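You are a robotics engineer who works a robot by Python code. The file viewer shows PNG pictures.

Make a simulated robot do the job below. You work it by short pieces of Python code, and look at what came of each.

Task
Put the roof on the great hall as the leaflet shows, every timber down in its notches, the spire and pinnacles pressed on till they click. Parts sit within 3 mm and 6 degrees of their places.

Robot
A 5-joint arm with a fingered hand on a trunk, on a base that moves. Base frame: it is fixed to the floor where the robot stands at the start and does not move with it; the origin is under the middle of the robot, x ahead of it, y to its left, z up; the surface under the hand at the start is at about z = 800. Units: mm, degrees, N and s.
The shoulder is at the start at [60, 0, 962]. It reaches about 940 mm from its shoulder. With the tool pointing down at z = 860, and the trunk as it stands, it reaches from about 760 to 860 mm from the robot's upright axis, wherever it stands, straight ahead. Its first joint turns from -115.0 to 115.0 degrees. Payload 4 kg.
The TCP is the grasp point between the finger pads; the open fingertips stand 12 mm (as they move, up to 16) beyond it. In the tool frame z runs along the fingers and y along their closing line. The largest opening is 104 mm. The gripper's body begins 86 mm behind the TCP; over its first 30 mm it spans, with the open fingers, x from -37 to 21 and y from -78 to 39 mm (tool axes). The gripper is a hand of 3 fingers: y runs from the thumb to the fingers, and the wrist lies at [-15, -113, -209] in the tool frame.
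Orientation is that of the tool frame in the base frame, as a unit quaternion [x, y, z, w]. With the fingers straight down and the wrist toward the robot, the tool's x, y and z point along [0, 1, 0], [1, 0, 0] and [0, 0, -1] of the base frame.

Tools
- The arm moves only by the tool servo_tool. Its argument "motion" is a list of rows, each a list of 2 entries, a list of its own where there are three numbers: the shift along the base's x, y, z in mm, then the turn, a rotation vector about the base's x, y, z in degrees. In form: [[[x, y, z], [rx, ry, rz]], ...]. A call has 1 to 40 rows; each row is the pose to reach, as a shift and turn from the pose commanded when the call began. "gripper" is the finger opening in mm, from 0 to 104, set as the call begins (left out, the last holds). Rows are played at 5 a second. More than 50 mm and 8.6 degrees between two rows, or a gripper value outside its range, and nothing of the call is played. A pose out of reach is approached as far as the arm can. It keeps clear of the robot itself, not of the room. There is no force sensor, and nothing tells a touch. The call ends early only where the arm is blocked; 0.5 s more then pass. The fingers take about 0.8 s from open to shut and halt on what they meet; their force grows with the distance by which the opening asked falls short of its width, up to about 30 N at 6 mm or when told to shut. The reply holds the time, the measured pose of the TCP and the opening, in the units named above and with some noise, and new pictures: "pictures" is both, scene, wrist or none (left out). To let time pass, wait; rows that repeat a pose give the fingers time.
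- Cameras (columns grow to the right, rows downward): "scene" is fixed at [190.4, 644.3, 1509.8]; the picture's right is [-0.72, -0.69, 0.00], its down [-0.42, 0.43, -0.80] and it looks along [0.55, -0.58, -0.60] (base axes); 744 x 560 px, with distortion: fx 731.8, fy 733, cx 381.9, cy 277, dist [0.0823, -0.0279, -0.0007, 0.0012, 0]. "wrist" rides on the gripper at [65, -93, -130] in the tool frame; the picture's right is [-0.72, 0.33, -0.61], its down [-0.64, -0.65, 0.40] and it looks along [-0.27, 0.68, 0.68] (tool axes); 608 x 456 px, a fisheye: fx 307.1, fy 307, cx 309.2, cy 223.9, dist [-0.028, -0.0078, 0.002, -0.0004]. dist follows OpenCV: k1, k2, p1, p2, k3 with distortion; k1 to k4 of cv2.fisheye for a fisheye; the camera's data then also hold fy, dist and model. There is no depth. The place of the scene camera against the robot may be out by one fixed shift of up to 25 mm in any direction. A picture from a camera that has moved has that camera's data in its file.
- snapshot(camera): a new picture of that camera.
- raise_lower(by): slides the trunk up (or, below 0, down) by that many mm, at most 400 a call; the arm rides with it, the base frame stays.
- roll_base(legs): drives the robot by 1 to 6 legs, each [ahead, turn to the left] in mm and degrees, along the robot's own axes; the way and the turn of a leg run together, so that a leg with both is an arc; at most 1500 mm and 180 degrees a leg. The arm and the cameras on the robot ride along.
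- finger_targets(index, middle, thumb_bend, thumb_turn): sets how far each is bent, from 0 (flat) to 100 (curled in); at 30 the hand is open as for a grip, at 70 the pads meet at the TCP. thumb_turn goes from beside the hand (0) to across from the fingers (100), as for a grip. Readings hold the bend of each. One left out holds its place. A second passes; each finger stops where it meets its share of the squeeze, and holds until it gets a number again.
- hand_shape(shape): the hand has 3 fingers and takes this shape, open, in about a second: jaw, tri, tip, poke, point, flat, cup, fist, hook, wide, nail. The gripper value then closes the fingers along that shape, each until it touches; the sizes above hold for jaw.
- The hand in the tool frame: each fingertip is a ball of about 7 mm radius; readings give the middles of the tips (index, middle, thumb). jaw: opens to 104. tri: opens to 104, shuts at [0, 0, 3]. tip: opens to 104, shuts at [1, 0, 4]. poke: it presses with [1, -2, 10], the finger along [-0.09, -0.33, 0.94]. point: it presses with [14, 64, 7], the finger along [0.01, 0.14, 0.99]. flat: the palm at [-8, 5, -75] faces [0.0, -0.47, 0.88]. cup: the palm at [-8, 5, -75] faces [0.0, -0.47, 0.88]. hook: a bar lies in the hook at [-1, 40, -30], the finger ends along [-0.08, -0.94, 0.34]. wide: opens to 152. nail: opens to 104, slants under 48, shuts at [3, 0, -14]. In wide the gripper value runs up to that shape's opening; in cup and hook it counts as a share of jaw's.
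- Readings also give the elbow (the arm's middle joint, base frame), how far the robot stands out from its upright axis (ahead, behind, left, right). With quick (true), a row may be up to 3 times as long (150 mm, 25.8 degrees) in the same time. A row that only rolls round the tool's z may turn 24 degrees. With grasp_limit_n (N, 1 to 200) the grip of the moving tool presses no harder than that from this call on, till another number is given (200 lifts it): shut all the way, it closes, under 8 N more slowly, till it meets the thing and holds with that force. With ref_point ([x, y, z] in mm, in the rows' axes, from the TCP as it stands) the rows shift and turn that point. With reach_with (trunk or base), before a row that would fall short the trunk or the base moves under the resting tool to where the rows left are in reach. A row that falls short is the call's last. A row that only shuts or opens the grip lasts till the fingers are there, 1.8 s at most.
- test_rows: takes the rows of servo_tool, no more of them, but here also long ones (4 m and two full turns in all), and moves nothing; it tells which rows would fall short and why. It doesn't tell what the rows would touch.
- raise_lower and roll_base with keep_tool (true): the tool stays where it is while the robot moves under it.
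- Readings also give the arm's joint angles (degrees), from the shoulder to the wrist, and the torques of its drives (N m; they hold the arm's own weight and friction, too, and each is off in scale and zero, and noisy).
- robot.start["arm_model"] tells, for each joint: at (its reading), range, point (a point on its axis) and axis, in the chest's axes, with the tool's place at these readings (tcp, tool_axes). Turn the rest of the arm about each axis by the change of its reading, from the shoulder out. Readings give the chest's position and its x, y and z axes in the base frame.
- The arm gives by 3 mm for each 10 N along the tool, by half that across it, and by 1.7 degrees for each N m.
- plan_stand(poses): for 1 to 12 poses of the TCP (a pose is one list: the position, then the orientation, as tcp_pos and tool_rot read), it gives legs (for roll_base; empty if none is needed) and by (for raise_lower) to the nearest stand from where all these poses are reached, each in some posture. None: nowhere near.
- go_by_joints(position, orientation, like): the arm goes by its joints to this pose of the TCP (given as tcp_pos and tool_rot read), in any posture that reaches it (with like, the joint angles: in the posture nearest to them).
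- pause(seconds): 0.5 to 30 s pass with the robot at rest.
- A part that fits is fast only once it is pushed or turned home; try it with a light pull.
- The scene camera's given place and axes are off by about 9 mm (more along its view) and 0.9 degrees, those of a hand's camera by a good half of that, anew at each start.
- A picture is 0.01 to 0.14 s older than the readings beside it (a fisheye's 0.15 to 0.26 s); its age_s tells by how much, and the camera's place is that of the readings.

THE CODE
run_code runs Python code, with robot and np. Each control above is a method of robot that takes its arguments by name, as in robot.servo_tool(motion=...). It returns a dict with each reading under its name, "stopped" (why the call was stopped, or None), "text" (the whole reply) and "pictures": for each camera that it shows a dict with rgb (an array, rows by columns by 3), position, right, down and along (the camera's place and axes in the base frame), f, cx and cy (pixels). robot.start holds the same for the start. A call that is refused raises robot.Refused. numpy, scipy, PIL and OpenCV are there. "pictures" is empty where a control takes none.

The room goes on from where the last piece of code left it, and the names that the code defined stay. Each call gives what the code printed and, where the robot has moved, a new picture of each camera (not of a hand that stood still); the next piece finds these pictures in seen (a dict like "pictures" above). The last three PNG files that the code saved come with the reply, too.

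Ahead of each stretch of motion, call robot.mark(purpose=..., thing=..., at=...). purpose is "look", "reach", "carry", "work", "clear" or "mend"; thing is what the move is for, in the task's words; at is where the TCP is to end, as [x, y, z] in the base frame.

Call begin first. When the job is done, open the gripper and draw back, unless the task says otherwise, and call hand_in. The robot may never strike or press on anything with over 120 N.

Request:
begin()

```text
The code runs in /workdir/runs/start0.
t: 0.0
tcp_pos: [550.5, 5.0, 1106.5]
tool_rot: [0.71, 0.704, -0.003, 0.003]
finger_gap: 103.6
shape: jaw
bend: [30.0, 30.0, 30.0, 97.0]
fingertips: [[6.2, 58.2, 2.9], [-11.0, 59.5, 3.2], [0.0, -59.3, 2.1]]
joint angles: [1.1, -2.9, 0.0, 96.5, 0.0, 49.4, -0.9]
joint torques: [0.55, -10.62, -0.4, -11.09, 0.04, -0.75, 0.0]
elbow: [81.1, -0.1, 1303.3]
trunk travel left (down, up): [-475.0, 515.0]
robot x, y, heading: [-0.8, -2.2, -0.1]
stands out: [626.0, 286.0, 326.0, 326.0]
chest position: [-0.3, 0.3, 960.6]
chest axes: [[1.0, 0.0, 0.0], [0.0, 1.0, -0.0001], [0.0, 0.0001, 1.0]]
at 0 s; pictures: scene, wrist
```

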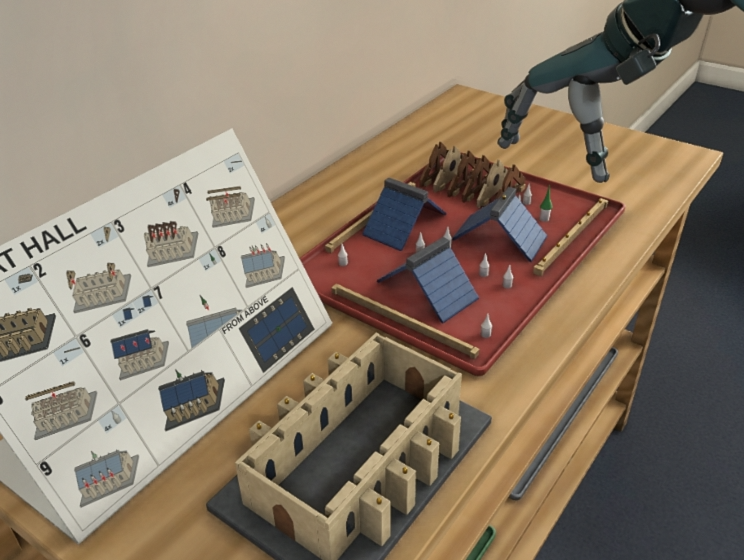

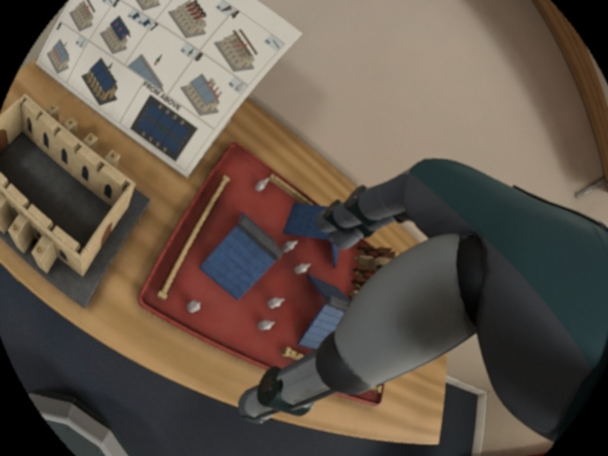

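```python
import cv2, json
from PIL import Image
s=robot.start
for k,v in s.items():
    if k!='pictures': print(k, v)
for k,v in s['pictures'].items():
    print(k,{a:b for a,b in v.items() if a!='rgb'})
def crop(img,box,sc,name):
    im=Image.fromarray(img).crop(box); im=im.resize((int(im.width*sc),int(im.height*sc)),Image.LANCZOS); im.save(name)
sc=s['pictures']['scene']['rgb']
crop(sc,(0,120,340,545),3.5,'a.png')
crop(sc,(290,120,640,390),4,'b.png')
crop(sc,(195,320,505,560),4,'c.png')
```

```text
stopped None
text t: 0.0
tcp_pos: [550.5, 5.0, 1106.5]
tool_rot: [0.71, 0.704, -0.003, 0.003]
finger_gap: 103.6
shape: jaw
bend: [30.0, 30.0, 30.0, 97.0]
fingertips: [[6.2, 58.2, 2.9], [-11.0, 59.5, 3.2], [0.0, -59.3, 2.1]]
joint angles: [1.1, -2.9, 0.0, 96.5, 0.0, 49.4, -0.9]
joint torques: [0.55, -10.62, -0.4, -11.09, 0.04, -0.75, 0.0]
elbow: [81.1, -0.1, 1303.3]
trunk travel left (down, up): [-475.0, 515.0]
robot x, y, heading: [-0.8, -2.2, -0.1]
stands out: [626.0, 286.0, 326.0, 326.0]
chest position: [-0.3, 0.3, 960.6]
chest axes: [[1.0, 0.0, 0.0], [0.0, 1.0, -0.0001], [0.0, 0.0001, 1.0]]
t 0.0
tcp_pos [550.5, 5.0, 1106.5]
tool_rot [0.71, 0.704, -0.003, 0.003]
finger_gap 103.6
shape jaw
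bend [30.0, 30.0, 30.0, 97.0]
fingertips [[6.2, 58.2, 2.9], [-11.0, 59.5, 3.2], [0.0, -59.3, 2.1]]
joint angles [1.1, -2.9, 0.0, 96.5, 0.0, 49.4, -0.9]
joint torques [0.55, -10.62, -0.4, -11.09, 0.04, -0.75, 0.0]
elbow [81.1, -0.1, 1303.3]
trunk travel left (down, up) [-475.0, 515.0]
robot x, y, heading [-0.8, -2.2, -0.1]
stands out [626.0, 286.0, 326.0, 326.0]
chest position [-0.3, 0.3, 960.6]
chest axes [[1.0, 0.0, 0.0], [0.0, 1.0, -0.0001], [0.0, 0.0001, 1.0]]
arm_model {'at': [1.1, -2.85, 0.0, 96.51, 0.0, 49.35, -0.9], 'range': [[-112.0, 112.0], [-18.0, 155.0], [0.0, 0.0], [2.0, 147.0], [0.0, 0.0], [-115.0, 115.0], [-172.0, 172.0]], 'point': [[60.0, -0.1, -99.9], [60.0, -0.1, 0.1], [54.9, 0.0, 101.7], [80.4, -0.5, 340.9], [196.0, -2.7, 370.9], [436.7, -7.3, 355.6], [478.8, -8.1, 299.6]], 'axis': [[0.0, 0.0001, -1.0], [0.0191, 0.9998, 0.0001], [0.0, 0.0, 0.0], [0.0191, 0.9998, 0.0001], [0.0, 0.0, 0.0], [0.0191, 0.9998, 0.0001], [0.6016, -0.0115, -0.7987]], 'slides': [False, False, False, False, False, False, False], 'tcp': [550.2, 5.1, 146.2], 'tool_axes': [[0.0066, 0.9999, -0.0093], [1.0, -0.0066, -0.0002], [-0.0002, -0.0093, -1.0]]}
scene {'position': array([ 190.4,  644.3, 1509.8]), 'right': array([-0.7222, -0.6917,  0.    ]), 'down': array([-0.4152,  0.4335, -0.7998]), 'along': array([ 0.5532, -0.5776, -0.6003]), 'f': 731.8, 'cx': 381.9, 'cy': 277.0, 'fy': 733.0, 'dist': array([ 0.0823, -0.0279, -0.0007,  0.0012,  0.    ]), 'model': 'radial', 'age_s': 0.069}
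wrist {'position': array([ 456.5,   71.4, 1238.2]), 'right': array([ 0.3222, -0.7148,  0.6207]), 'down': array([-0.6572, -0.6407, -0.3969]), 'along': array([ 0.6814, -0.28  , -0.6762]), 'f': 307.1, 'cx': 309.2, 'cy': 223.9, 'fy': 307.0, 'dist': array([-0.028 , -0.0078,  0.002 , -0.0004]), 'model': 'fisheye', 'age_s': 0.186}
at 0 s; pictures: a.png, b.png, c.png
```

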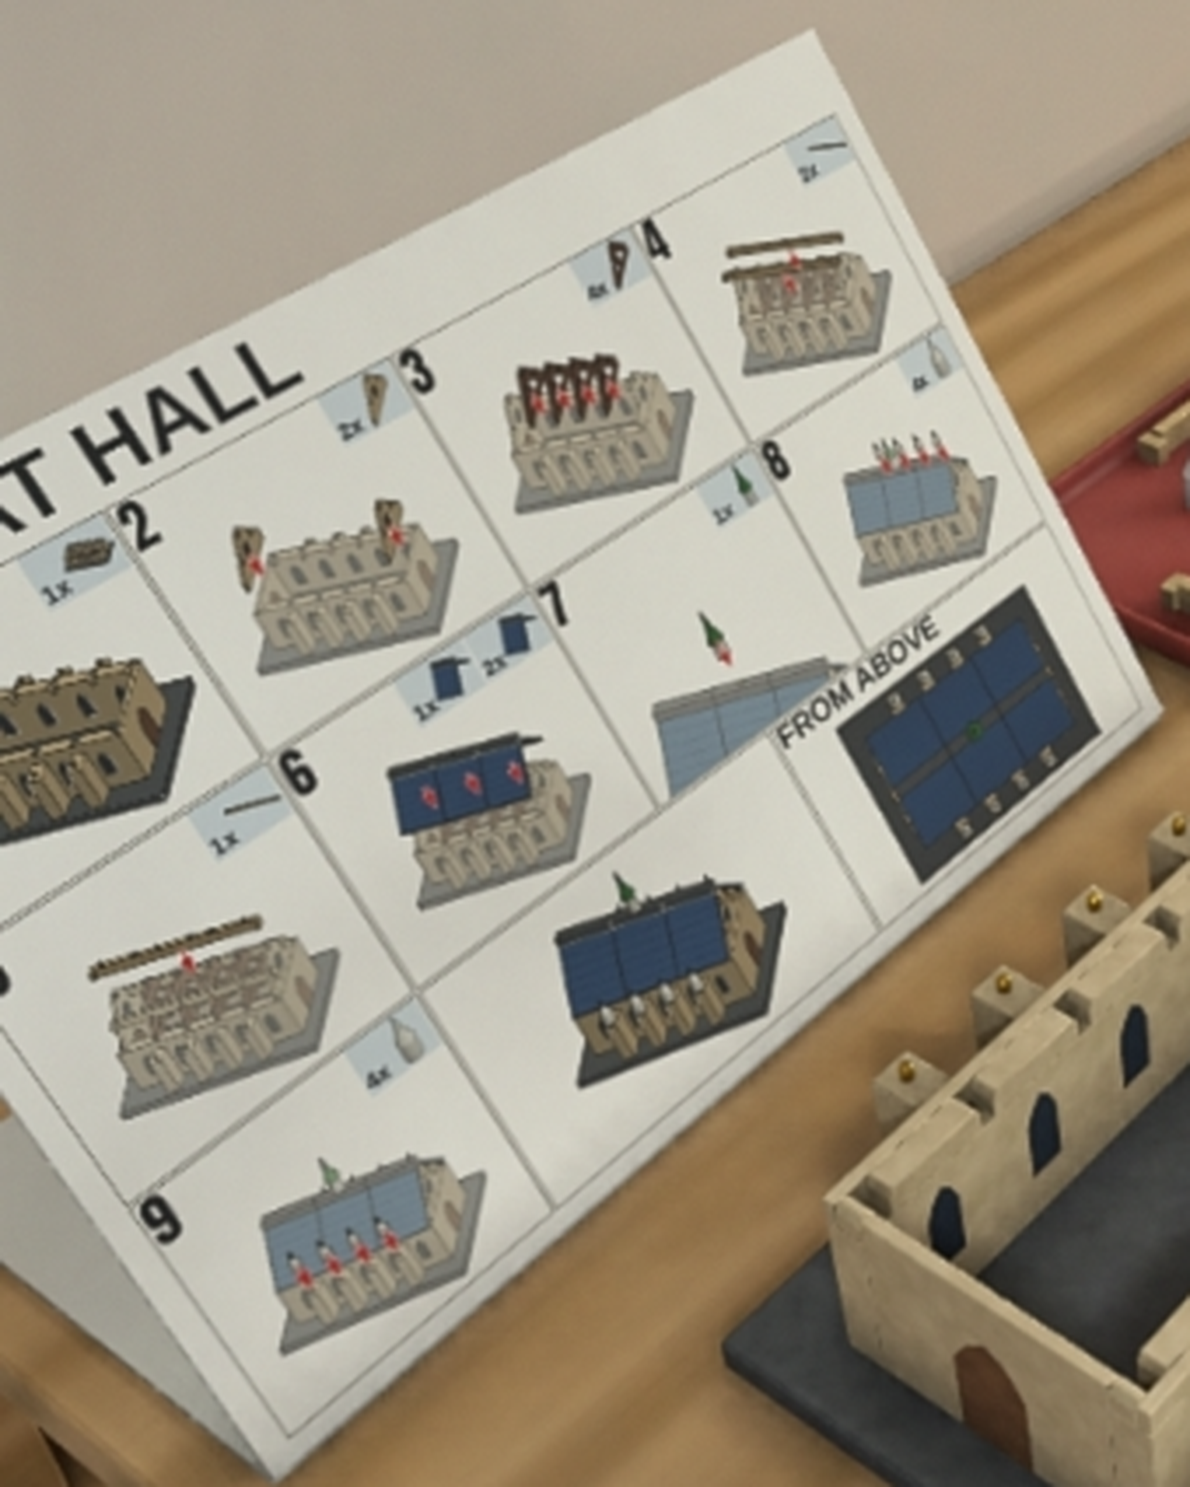

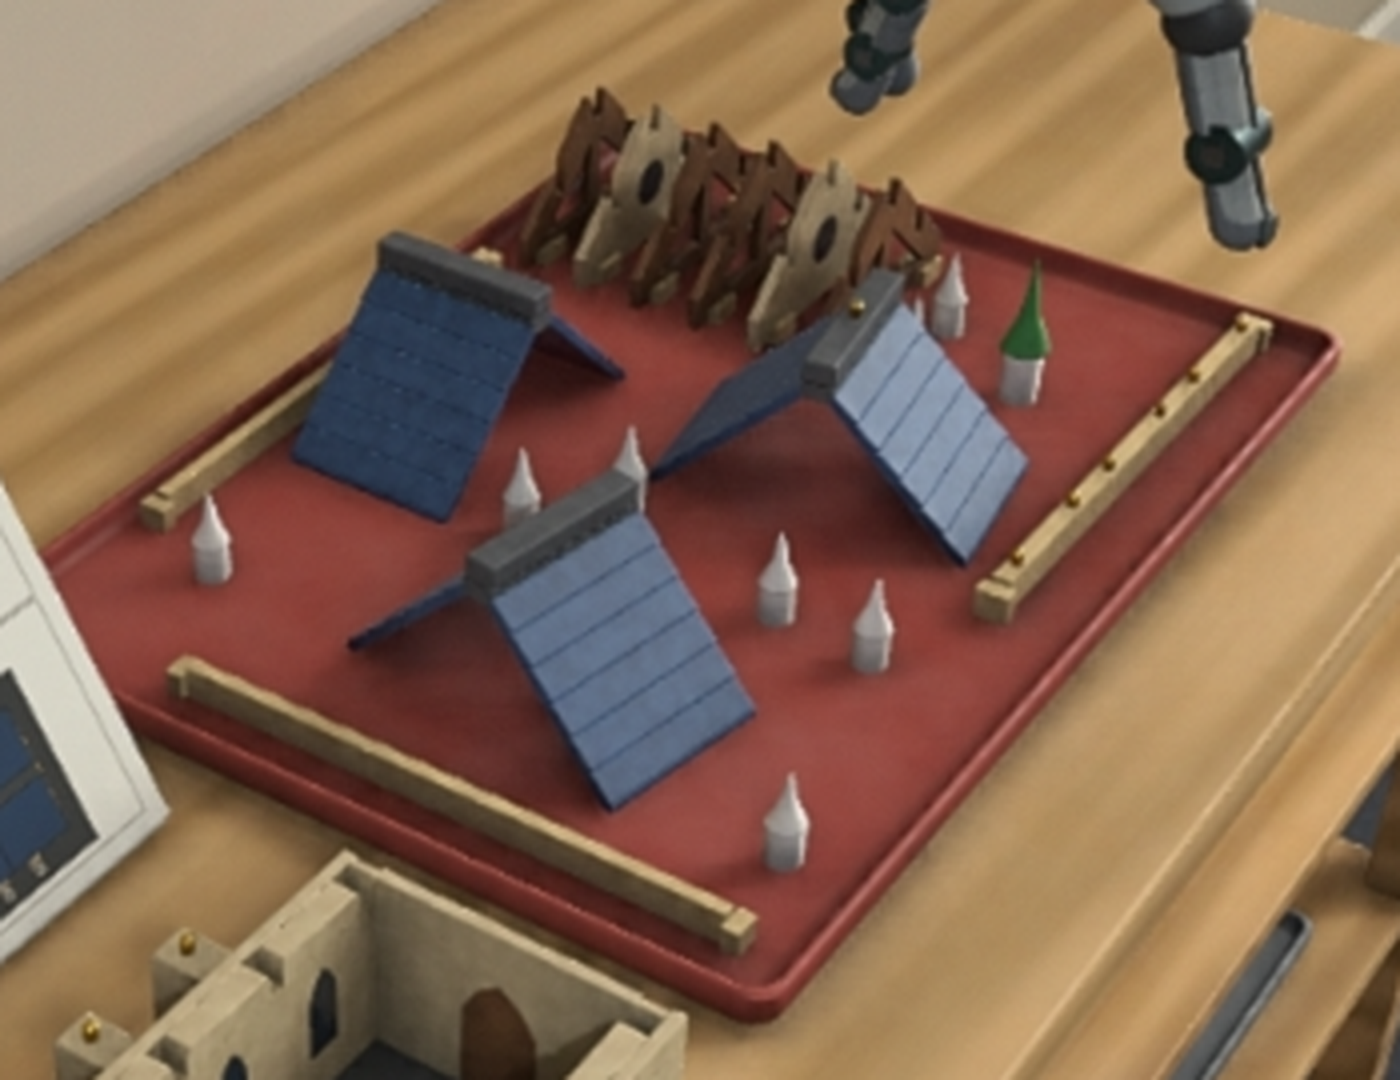

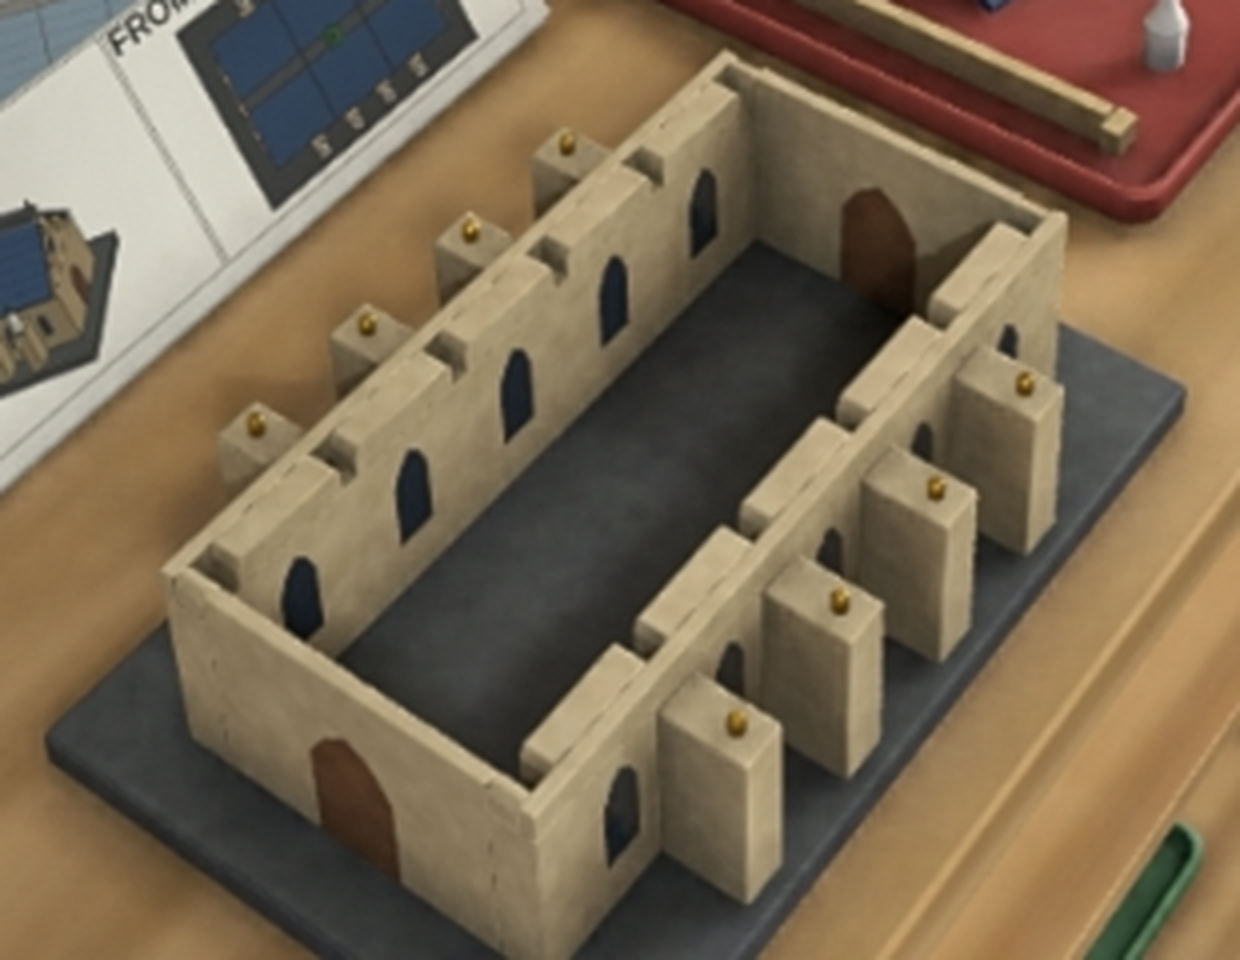

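```python
from scipy.spatial.transform import Rotation as Rot
from scipy.optimize import least_squares
import time
def snap(cam,n=1):
    ims=[]
    for i in range(n):
        r=robot.snapshot(camera=cam); p=r['pictures'][cam]; ims.append(p['rgb'].astype(np.float32))
    p=dict(p); p['rgbf']=np.mean(ims,0); p['rgb']=np.clip(p['rgbf']+.5,0,255).astype(np.uint8); p['r']={k:v for k,v in r.items() if k not in('pictures',)}
    return p
t0=time.time()
S0=snap('scene',12); W0=snap('wrist',12)
print(time.time()-t0, S0['r'])
def proj(p,X):
    X=np.atleast_2d(np.array(X,float)); d=X-p['position']
    x=d@p['right'];y=d@p['down'];z=d@p['along']
    k=p['dist']
    if p['model']=='fisheye':
        r=np.hypot(x,y); th=np.arctan2(r,z); td=th*(1+k[0]*th**2+k[1]*th**4+k[2]*th**6+k[3]*th**8)
        s=td/np.maximum(r,1e-9); return np.stack([p['f']*x*s+p['cx'],p['fy']*y*s+p['cy']],1)
    a=x/z;b=y/z;r2=a*a+b*b; rad=1+k[0]*r2+k[1]*r2**2+k[4]*r2**3
    aa=a*rad+2*k[2]*a*b+k[3]*(r2+2*a*a); bb=b*rad+k[2]*(r2+2*b*b)+2*k[3]*a*b
    return np.stack([p['f']*aa+p['cx'],p['fy']*bb+p['cy']],1)
def ray(p,uv):
    uv=np.atleast_2d(np.array(uv,float)); a=(uv[:,0]-p['cx'])/p['f']; b=(uv[:,1]-p['cy'])/p['fy']; k=p['dist']
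    if p['model']=='fisheye':
        td=np.hypot(a,b); th=td.copy()
        for i in range(20): th=td/(1+k[0]*th**2+k[1]*th**4+k[2]*th**6+k[3]*th**8)
        s=np.sin(th)/np.maximum(td,1e-9); v=np.stack([a*s,b*s,np.cos(th)],1)
    else:
        K=np.array([[p['f'],0,p['cx']],[0,p['fy'],p['cy']],[0,0,1]])
        n=cv2.undistortPoints(uv.reshape(-1,1,2),K,np.array(k)).reshape(-1,2); v=np.c_[n,np.ones(len(n))]; v/=np.linalg.norm(v,axis=1)[:,None]
    return v@np.array([p['right'],p['down'],p['along']])
def atz(p,uv,z):
    d=ray(p,uv); t=(z-p['position'][2])/d[:,2]; return p['position']+d*t[:,None]
def tri(obs):
    A=np.zeros((3,3));b=np.zeros(3)
    for p,uv in obs:
        d=ray(p,uv)[0]; M=np.eye(3)-np.outer(d,d); A+=M;b+=M@p['position']
    X=np.linalg.solve(A,b); return X,[np.round(proj(p,X)[0]-np.array(uv),1) for p,uv in obs]
np.set_printoptions(precision=1,suppress=True,linewidth=160)
# rectify leaflet
src=np.float32([[233,128],[332,324],[79,543],[-150,315]])
crop(S0['rgb'],(0,120,340,545),4,'a.png')
crop(S0['rgb'],(400,130,570,240),8,'b.png')
crop(W0['rgb'],(0,0,460,420),3.2,'c.png')
```

```text
23.430596113204956 {'stopped': None, 'text': 'taken', 'taken': ''}
at 0 s; pictures: a.png, b.png, c.png
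```

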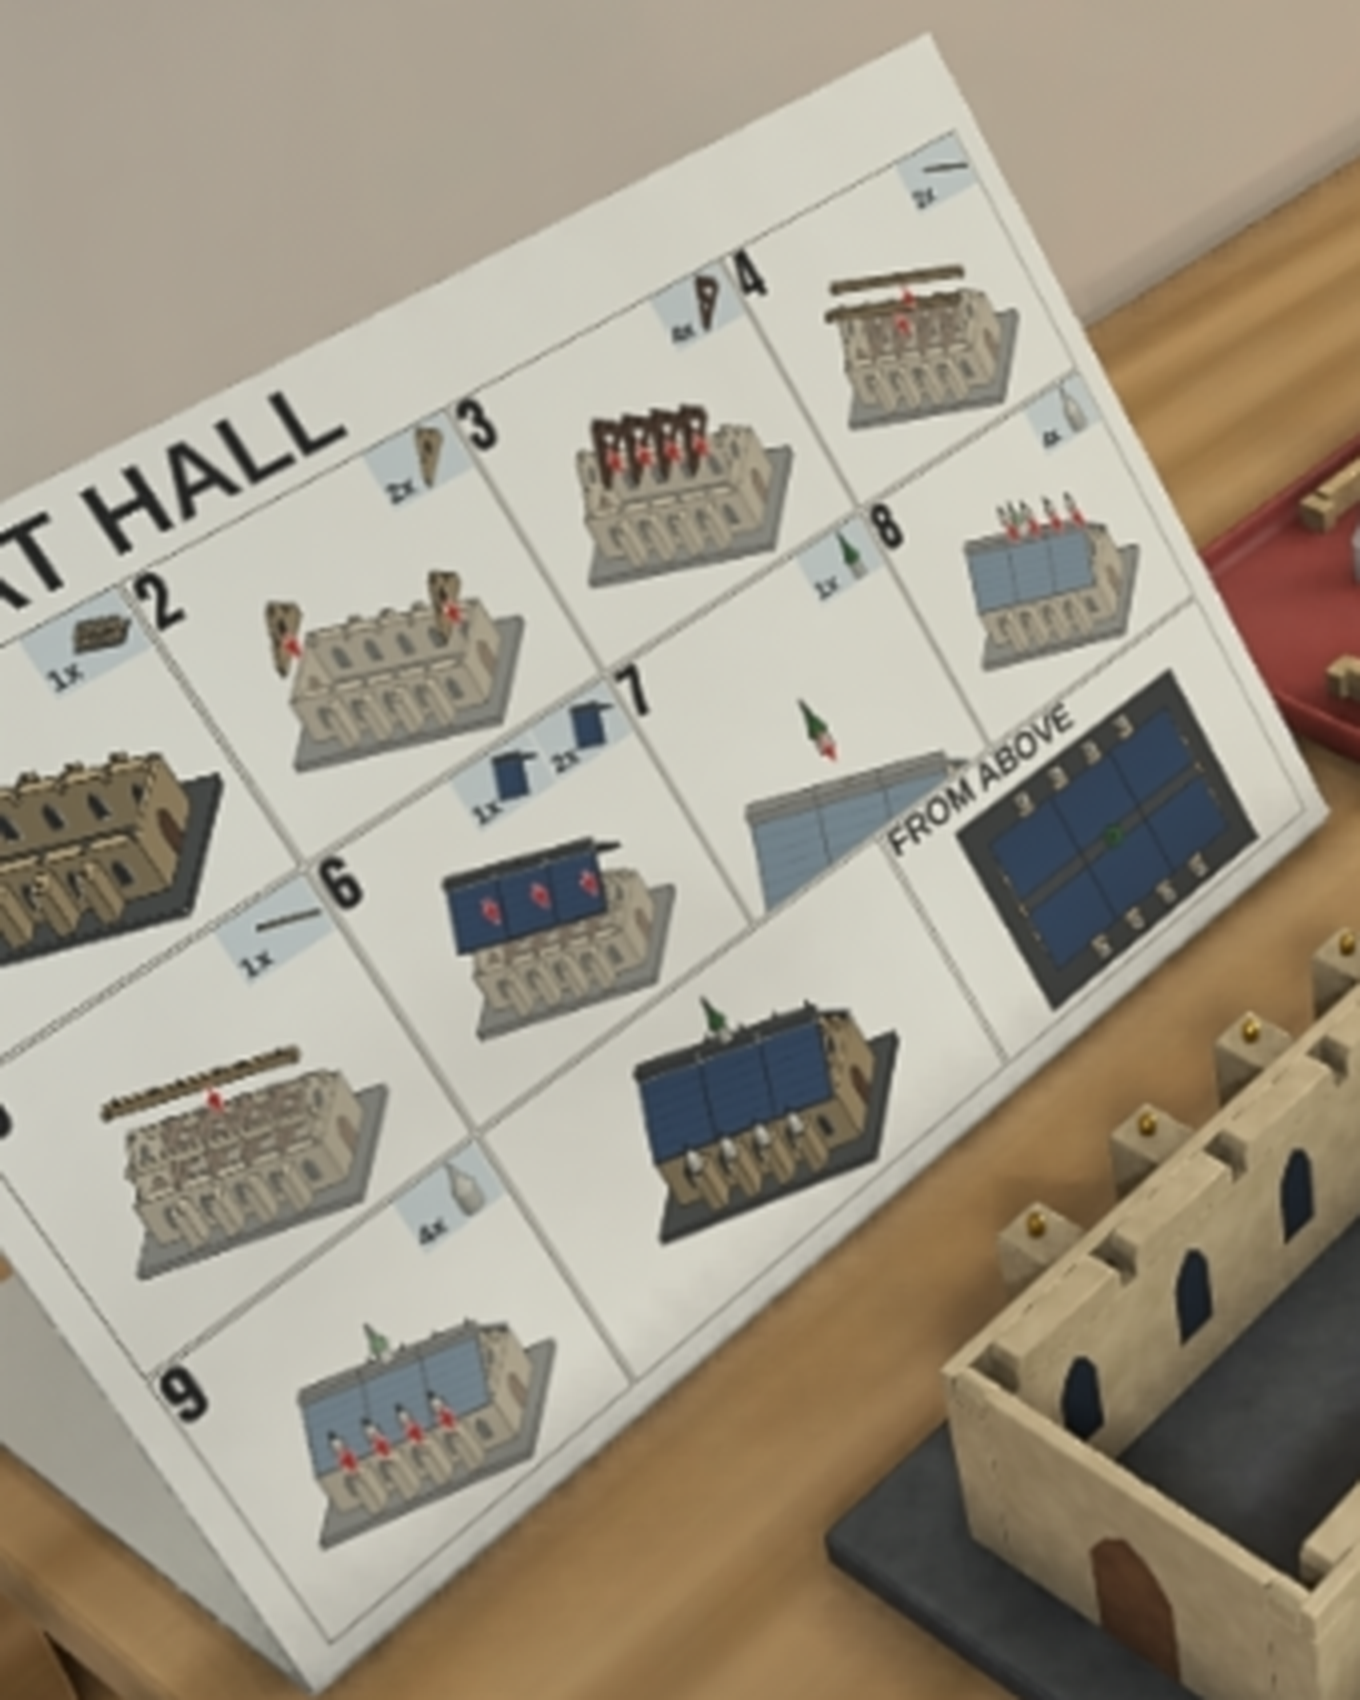

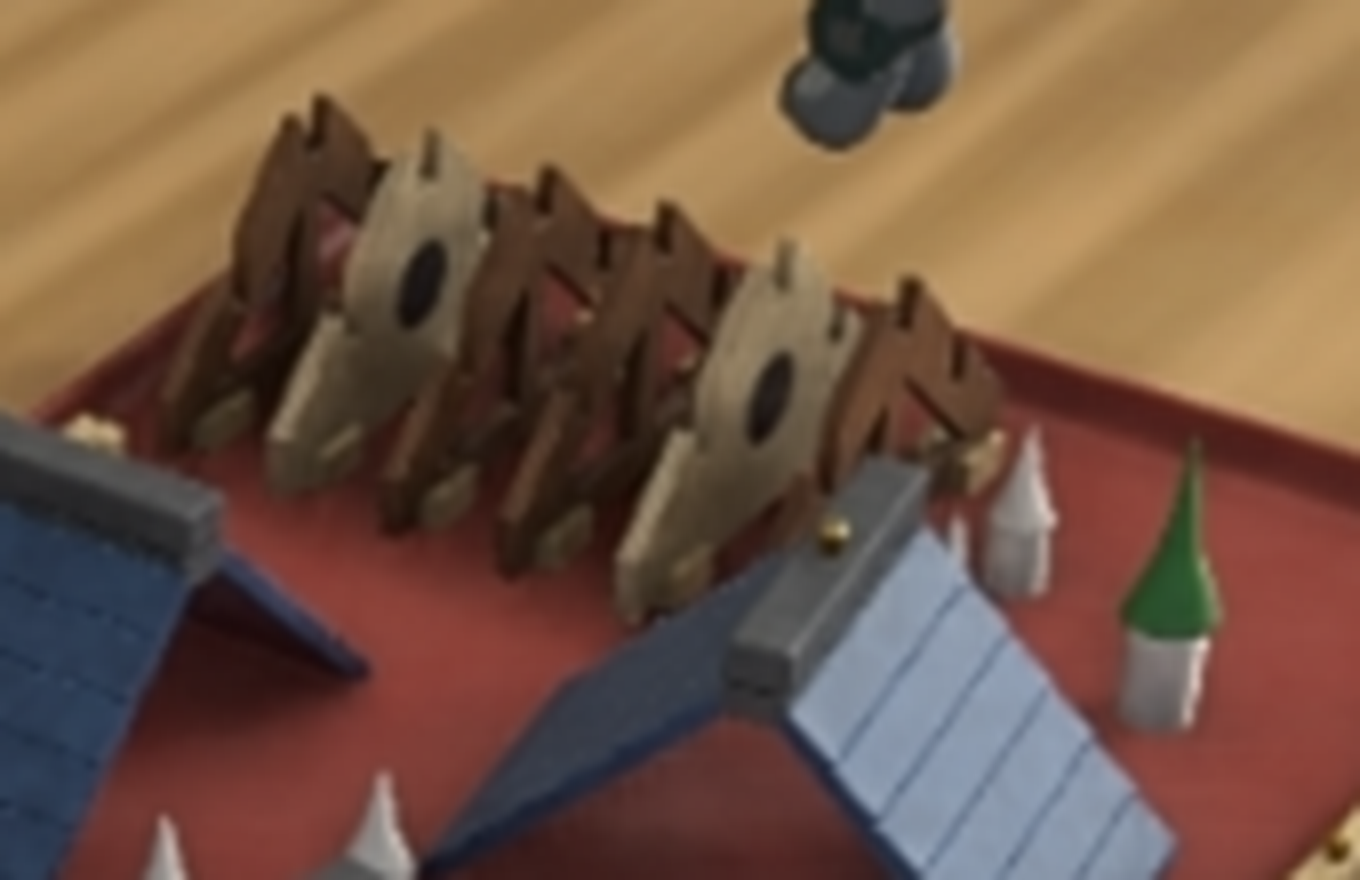

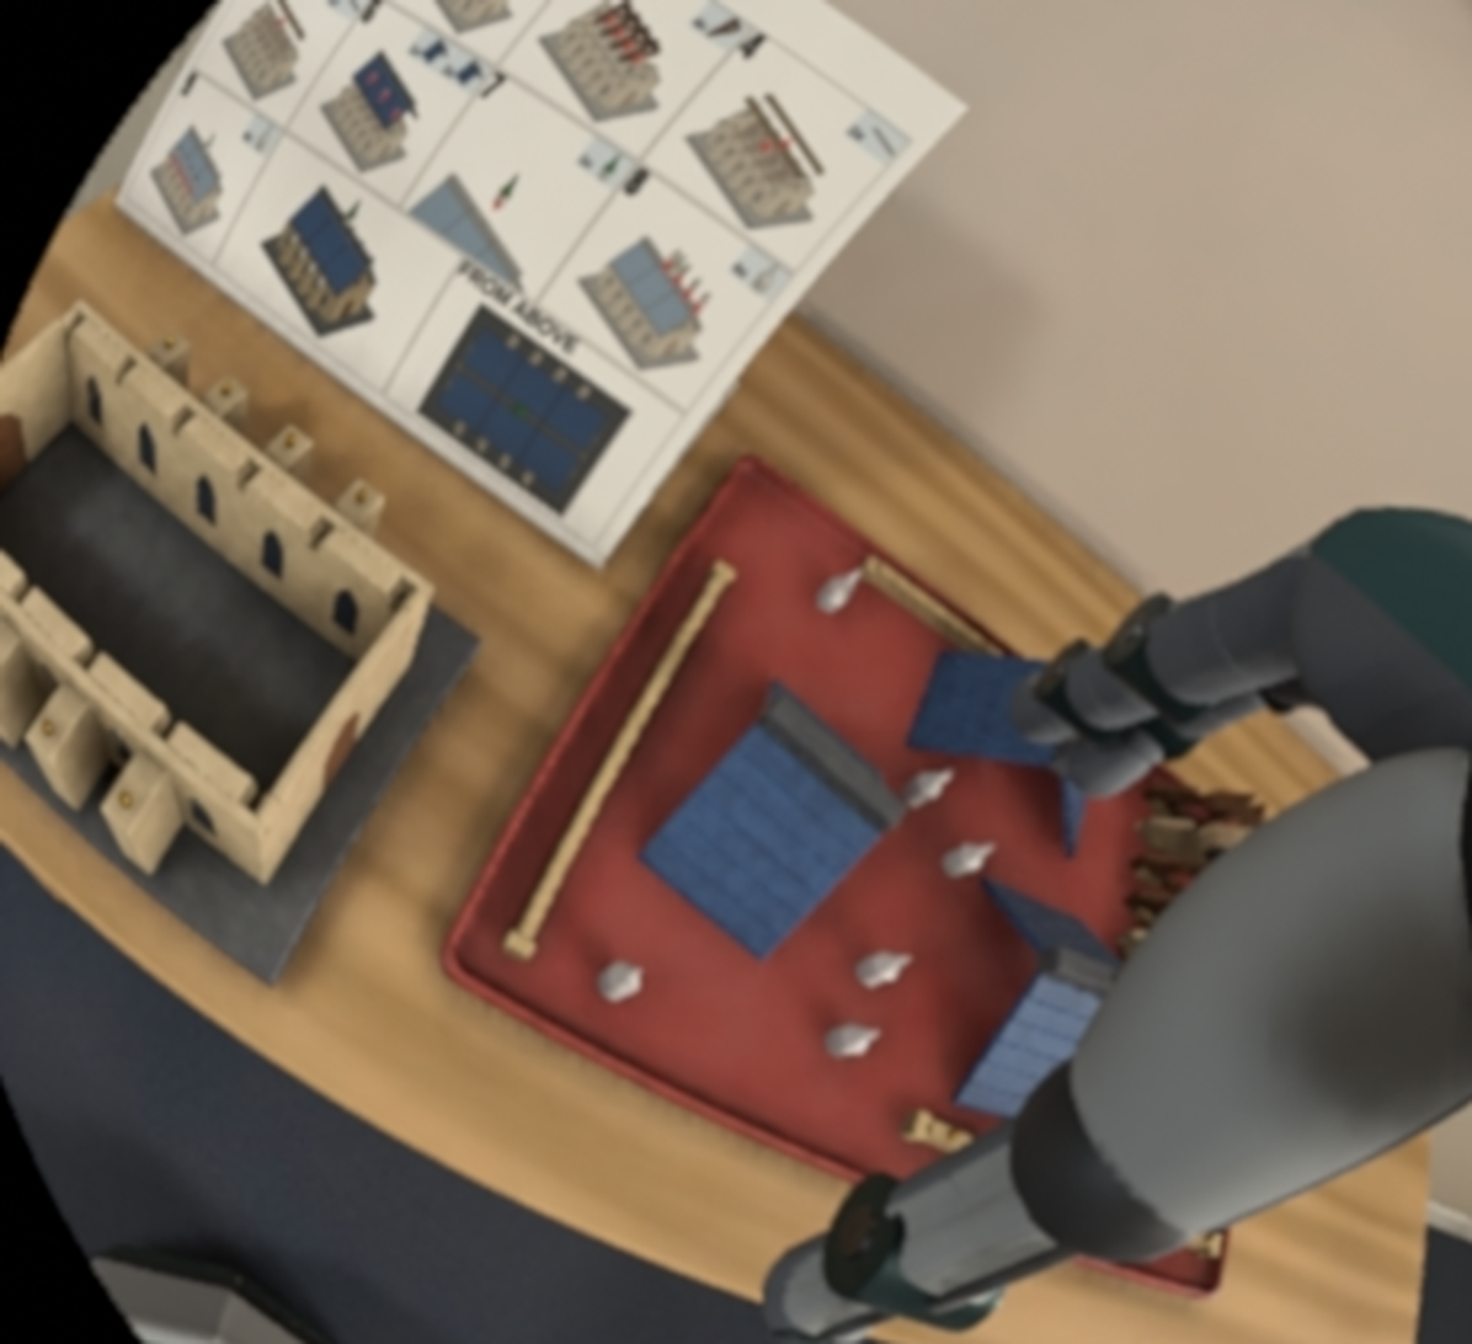

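```python
def sB(x,y): return (290+(x+.5)/4-.5,120+(y+.5)/4-.5)
def sC(x,y): return (195+(x+.5)/4-.5,320+(y+.5)/4-.5)
def sA(x,y): return (0+(x+.5)/4-.5,120+(y+.5)/4-.5)
def wC(x,y): return ((x+.5)/3.2-.5,(y+.5)/3.2-.5)
pairs={'farstud1':(sC(256,423),wC(168,343)),'farstud2':(sC(367,323),wC(225,391)),'farstud3':(sC(470,230),wC(289,441)),'farstud4':(sC(568,143),wC(359,496)),
'nearstud4':(sC(1025,382),wC(125,799)),'nearstud3':(sC(936,487),wC(50,727)),
'corner far right':(sC(726,52),wC(432,588)),'corner near right':(sC(1065,215),wC(256,822)),'corner far left':(sC(165,570),wC(79,302)),
'base near right':(sC(1186,393),wC(273,980)),
'leaf TR':(sA(930,33),wC(967,106)),'leaf BR':(sA(1328,810),wC(600,567)),'leaf BL':(sA(315,1693),wC(117,203)),
'pinA tip':(sB(792,772),wC(641,966)),'pinB tip':(sB(879,578),wC(878,1036)),'pinC tip':(sB(782,532),wC(911,958)),'pinD':(sB(631,425),wC(994,847)),'pinE':(sB(523,447),wC(953,772)),'pinF':(sB(210,493),wC(860,572)),
'roofA c1':(sB(612,810),wC(640,857)),'roofA c2':(sB(755,712),wC(762,959)),'purl end1':(sB(738,920),wC(520,943)),'purl end2':(sB(185,668),wC(724,570)),'roofB c':(sB(296,460),wC(909,745)),'roofC':(sB(962,565),wC(957,1100))}
for k,(a,b) in pairs.items():
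    print(k,*tri([(S0,a),(W0,b)]))
```

```text
farstud1 [645.8 348.1 904.3] [array([7.4, 7.8]), array([ 4.5, -7. ])]
farstud2 [651.3 304.5 904.9] [array([7.4, 7.6]), array([ 4.7, -7.4])]
farstud3 [656.7 261.5 906.4] [array([7.1, 7.3]), array([ 4.7, -7.6])]
farstud4 [661.1 218.4 908.2] [array([7. , 7.1]), array([ 4.8, -7.8])]
nearstud4 [505.9 195.4 911.2] [array([7.6, 3.9]), array([ 2.6, -8.1])]
nearstud3 [501.4 237.6 908. ] [array([7.6, 4.2]), array([ 2.7, -7.6])]
corner far right [648.6 163.9 917.6] [array([6.9, 6.5]), array([ 4.7, -8.2])]
corner near right [531.1 149.7 924.6] [array([6.4, 3.5]), array([ 2.5, -7.4])]
corner far left [619.2 397.3 912. ] [array([7.6, 7.7]), array([ 4.2, -6.6])]
base near right [502.3 122.8 854.5] [array([5.7, 2.3]), array([ 1.2, -5.6])]
leaf TR [ 925.2  152.5 1085.8] [array([1.4, 9.3]), array([ 6.3, -3.8])]
leaf BR [765.7 132.5 843.8] [array([5.9, 6.9]), array([ 4.3, -6.4])]
leaf BL [712.8 535.7 833.9] [array([5.9, 7. ]), array([ 2.9, -4.1])]
pinA tip [592.9  13.2 895.4] [array([6.2, 3.3]), array([ 2.1, -7.1])]
pinB tip [625.  -80.1 907.6] [array([7.3, 3.6]), array([ 2. , -8.2])]
pinC tip [668.3 -82.3 902.9] [array([6.9, 4.8]), array([ 3., -8.])]
pinD [ 756.4 -104.6  894.2] [array([6.3, 6.8]), array([ 4.5, -7.6])]
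pinE [781.5 -70.2 888.5] [array([5.8, 7.2]), array([ 4.9, -7.2])]
pinF [855.9  25.6 878.1] [array([4.9, 8. ]), array([ 5.3, -6.1])]
roofA c1 [650.3  31.5 854.3] [array([6.4, 4.4]), array([ 2.8, -6.9])]
roofA c2 [642.1 -35.8 864. ] [array([6.2, 3.7]), array([ 2.2, -6.7])]
purl end1 [580.2  53.6 865.2] [array([6.6, 3.4]), array([ 2. , -7.1])]
purl end2 [810.7  82.6 853.6] [array([5. , 6.8]), array([ 4.4, -5.8])]
roofB c [864.  -59.7 827.5] [array([18.5, 18.2]), array([ 10. , -19.4])]
roofC [ 631.  -141.7  880.1] [array([5.8, 2.4]), array([ 1. , -5.9])]
at 0 s; pictures: none, as the robot has not moved
```

```python
from PIL import ImageDraw
def zoom(p,box,sc,name=None,pts=None,lines=None,grid=10,gamma=1.0,ret=False):
    img=p['rgbf'] if 'rgbf' in p else p['rgb'].astype(np.float32)
    x0,y0,x1,y1=box
    M=np.array([[sc,0,(0.5-x0)*sc-0.5],[0,sc,(0.5-y0)*sc-0.5]],float)
    im=cv2.warpAffine(img,M,(int((x1-x0)*sc),int((y1-y0)*sc)),flags=cv2.INTER_CUBIC)
    im=np.clip(255*(np.clip(im,0,255)/255)**gamma,0,255).astype(np.uint8); im=np.ascontiguousarray(im)
    f=lambda q:(np.array(q,float)@M[:,:2].T+M[:,2])
    if grid:
        for x in range(int(np.ceil(x0/grid))*grid,x1,grid):
            X=int(round(f([x,0])[0])); cv2.line(im,(X,0),(X,8),(255,255,0),1); cv2.putText(im,str(x),(X-12,20),0,0.38,(255,255,0),1,cv2.LINE_AA)
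        for y in range(int(np.ceil(y0/grid))*grid,y1,grid):
            Y=int(round(f([0,y])[1])); cv2.line(im,(0,Y),(8,Y),(255,255,0),1); cv2.putText(im,str(y),(10,Y+4),0,0.38,(255,255,0),1,cv2.LINE_AA)
    if lines is not None:
        for l in lines:
            col=(0,255,255)
            if isinstance(l,tuple): l,col=l
            q=f(l)
            if np.abs(q).max()>1e5: continue
            cv2.polylines(im,[np.round(q*16).astype(np.int32)],False,col,1,cv2.LINE_AA,4)
    if pts is not None:
        for q in f(np.atleast_2d(pts)):
            if np.abs(q).max()>1e5: continue
            cv2.circle(im,tuple(int(v) for v in np.round(q*16)),40,(255,0,255),-1,cv2.LINE_AA,4)
    if name: Image.fromarray(im).save(name)
    if ret: return im
def unz(box,sc):
    return lambda x,y:(box[0]+(x+.5)/sc-.5,box[1]+(y+.5)/sc-.5)
for i in range(4):
    r=robot.snapshot(camera='wrist'); p=r['pictures']['wrist']; print(p['position'],np.round(p['along'],4).tolist(),np.round(p['right'],4).tolist())
R0=Rot.from_quat(s['tool_rot']).as_matrix(); T0=np.array(s['tcp_pos'])
tips=T0+np.array(s['fingertips'])@R0.T
zoom(S0,(480,0,744,200),5,'a.png',pts=proj(S0,tips))
zoom(W0,(220,150,480,440),4.5,'b.png',pts=proj(W0,tips))
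print(tips)
print([m for m in dir(robot) if not m.startswith('_')])
```

```text
[ 456.5   71.4 1238.2] [0.6814, -0.28, -0.6762] [0.3222, -0.7148, 0.6207]
[ 456.5   71.4 1238.2] [0.6814, -0.28, -0.6762] [0.3222, -0.7148, 0.6207]
[ 456.5   71.4 1238.2] [0.6814, -0.28, -0.6762] [0.3222, -0.7148, 0.6207]
[ 456.5   71.4 1238.2] [0.6814, -0.28, -0.6762] [0.3222, -0.7148, 0.6207]
[[ 608.8   10.7 1103.5]
 [ 609.9   -6.5 1103.4]
 [ 491.2    5.5 1104.4]]
['Refused', 'start']
at 0 s; pictures: a.png, b.png
```

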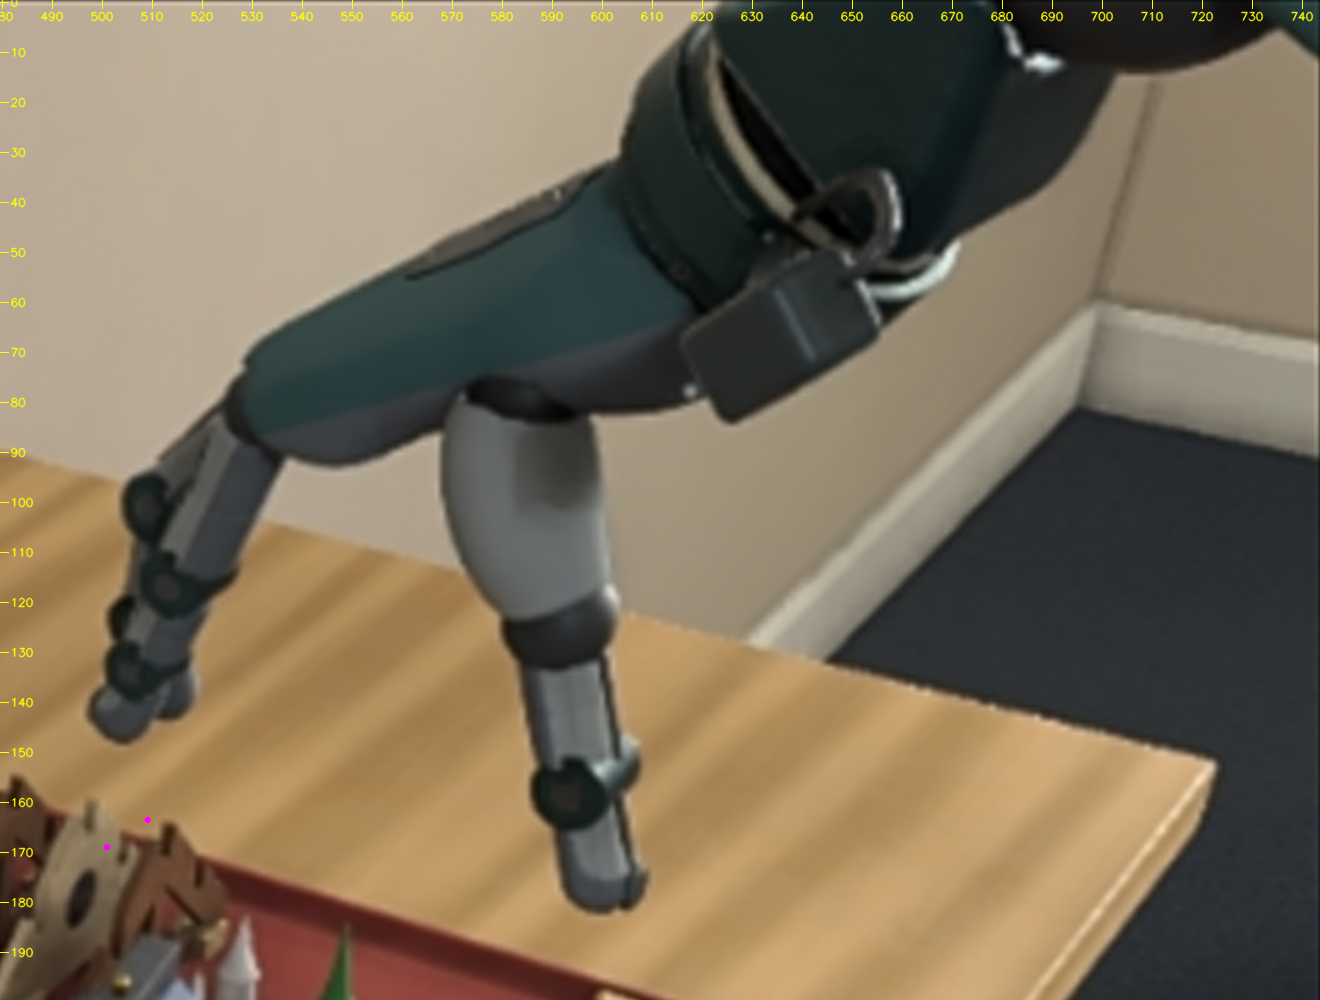

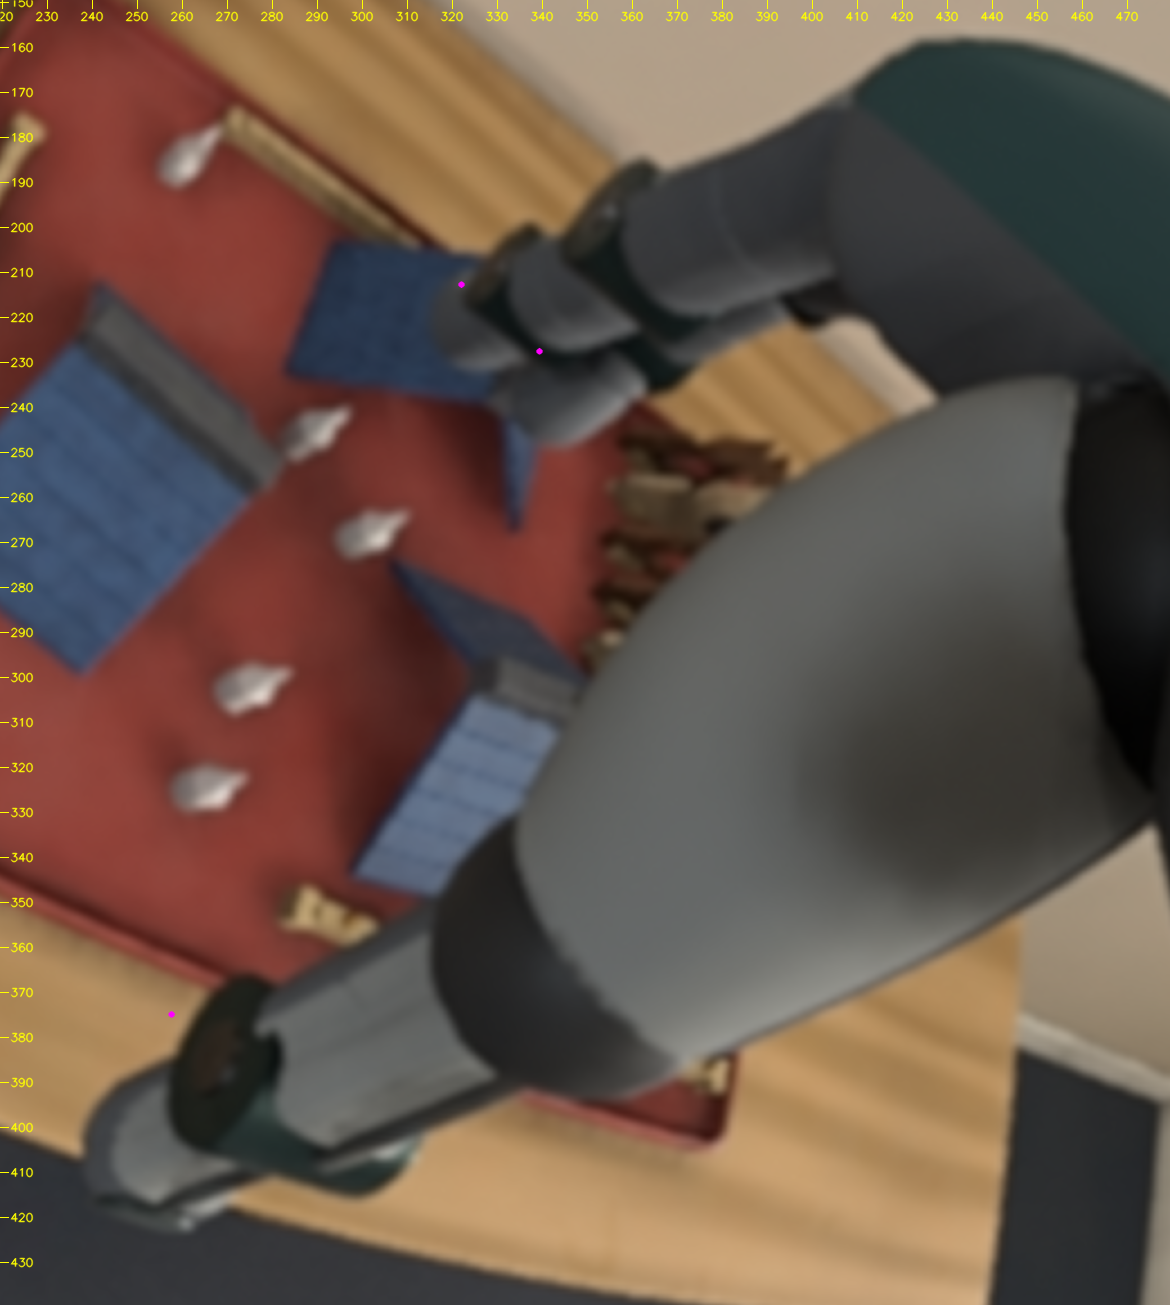

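```python
zoom(S0,(320,325,500,465),8,'a.png')
zoom(S0,(200,400,400,560),7,'b.png')
zoom(W0,(0,85,160,315),6.5,'c.png')
```

```text
at 0 s; pictures: a.png, b.png, c.png
```

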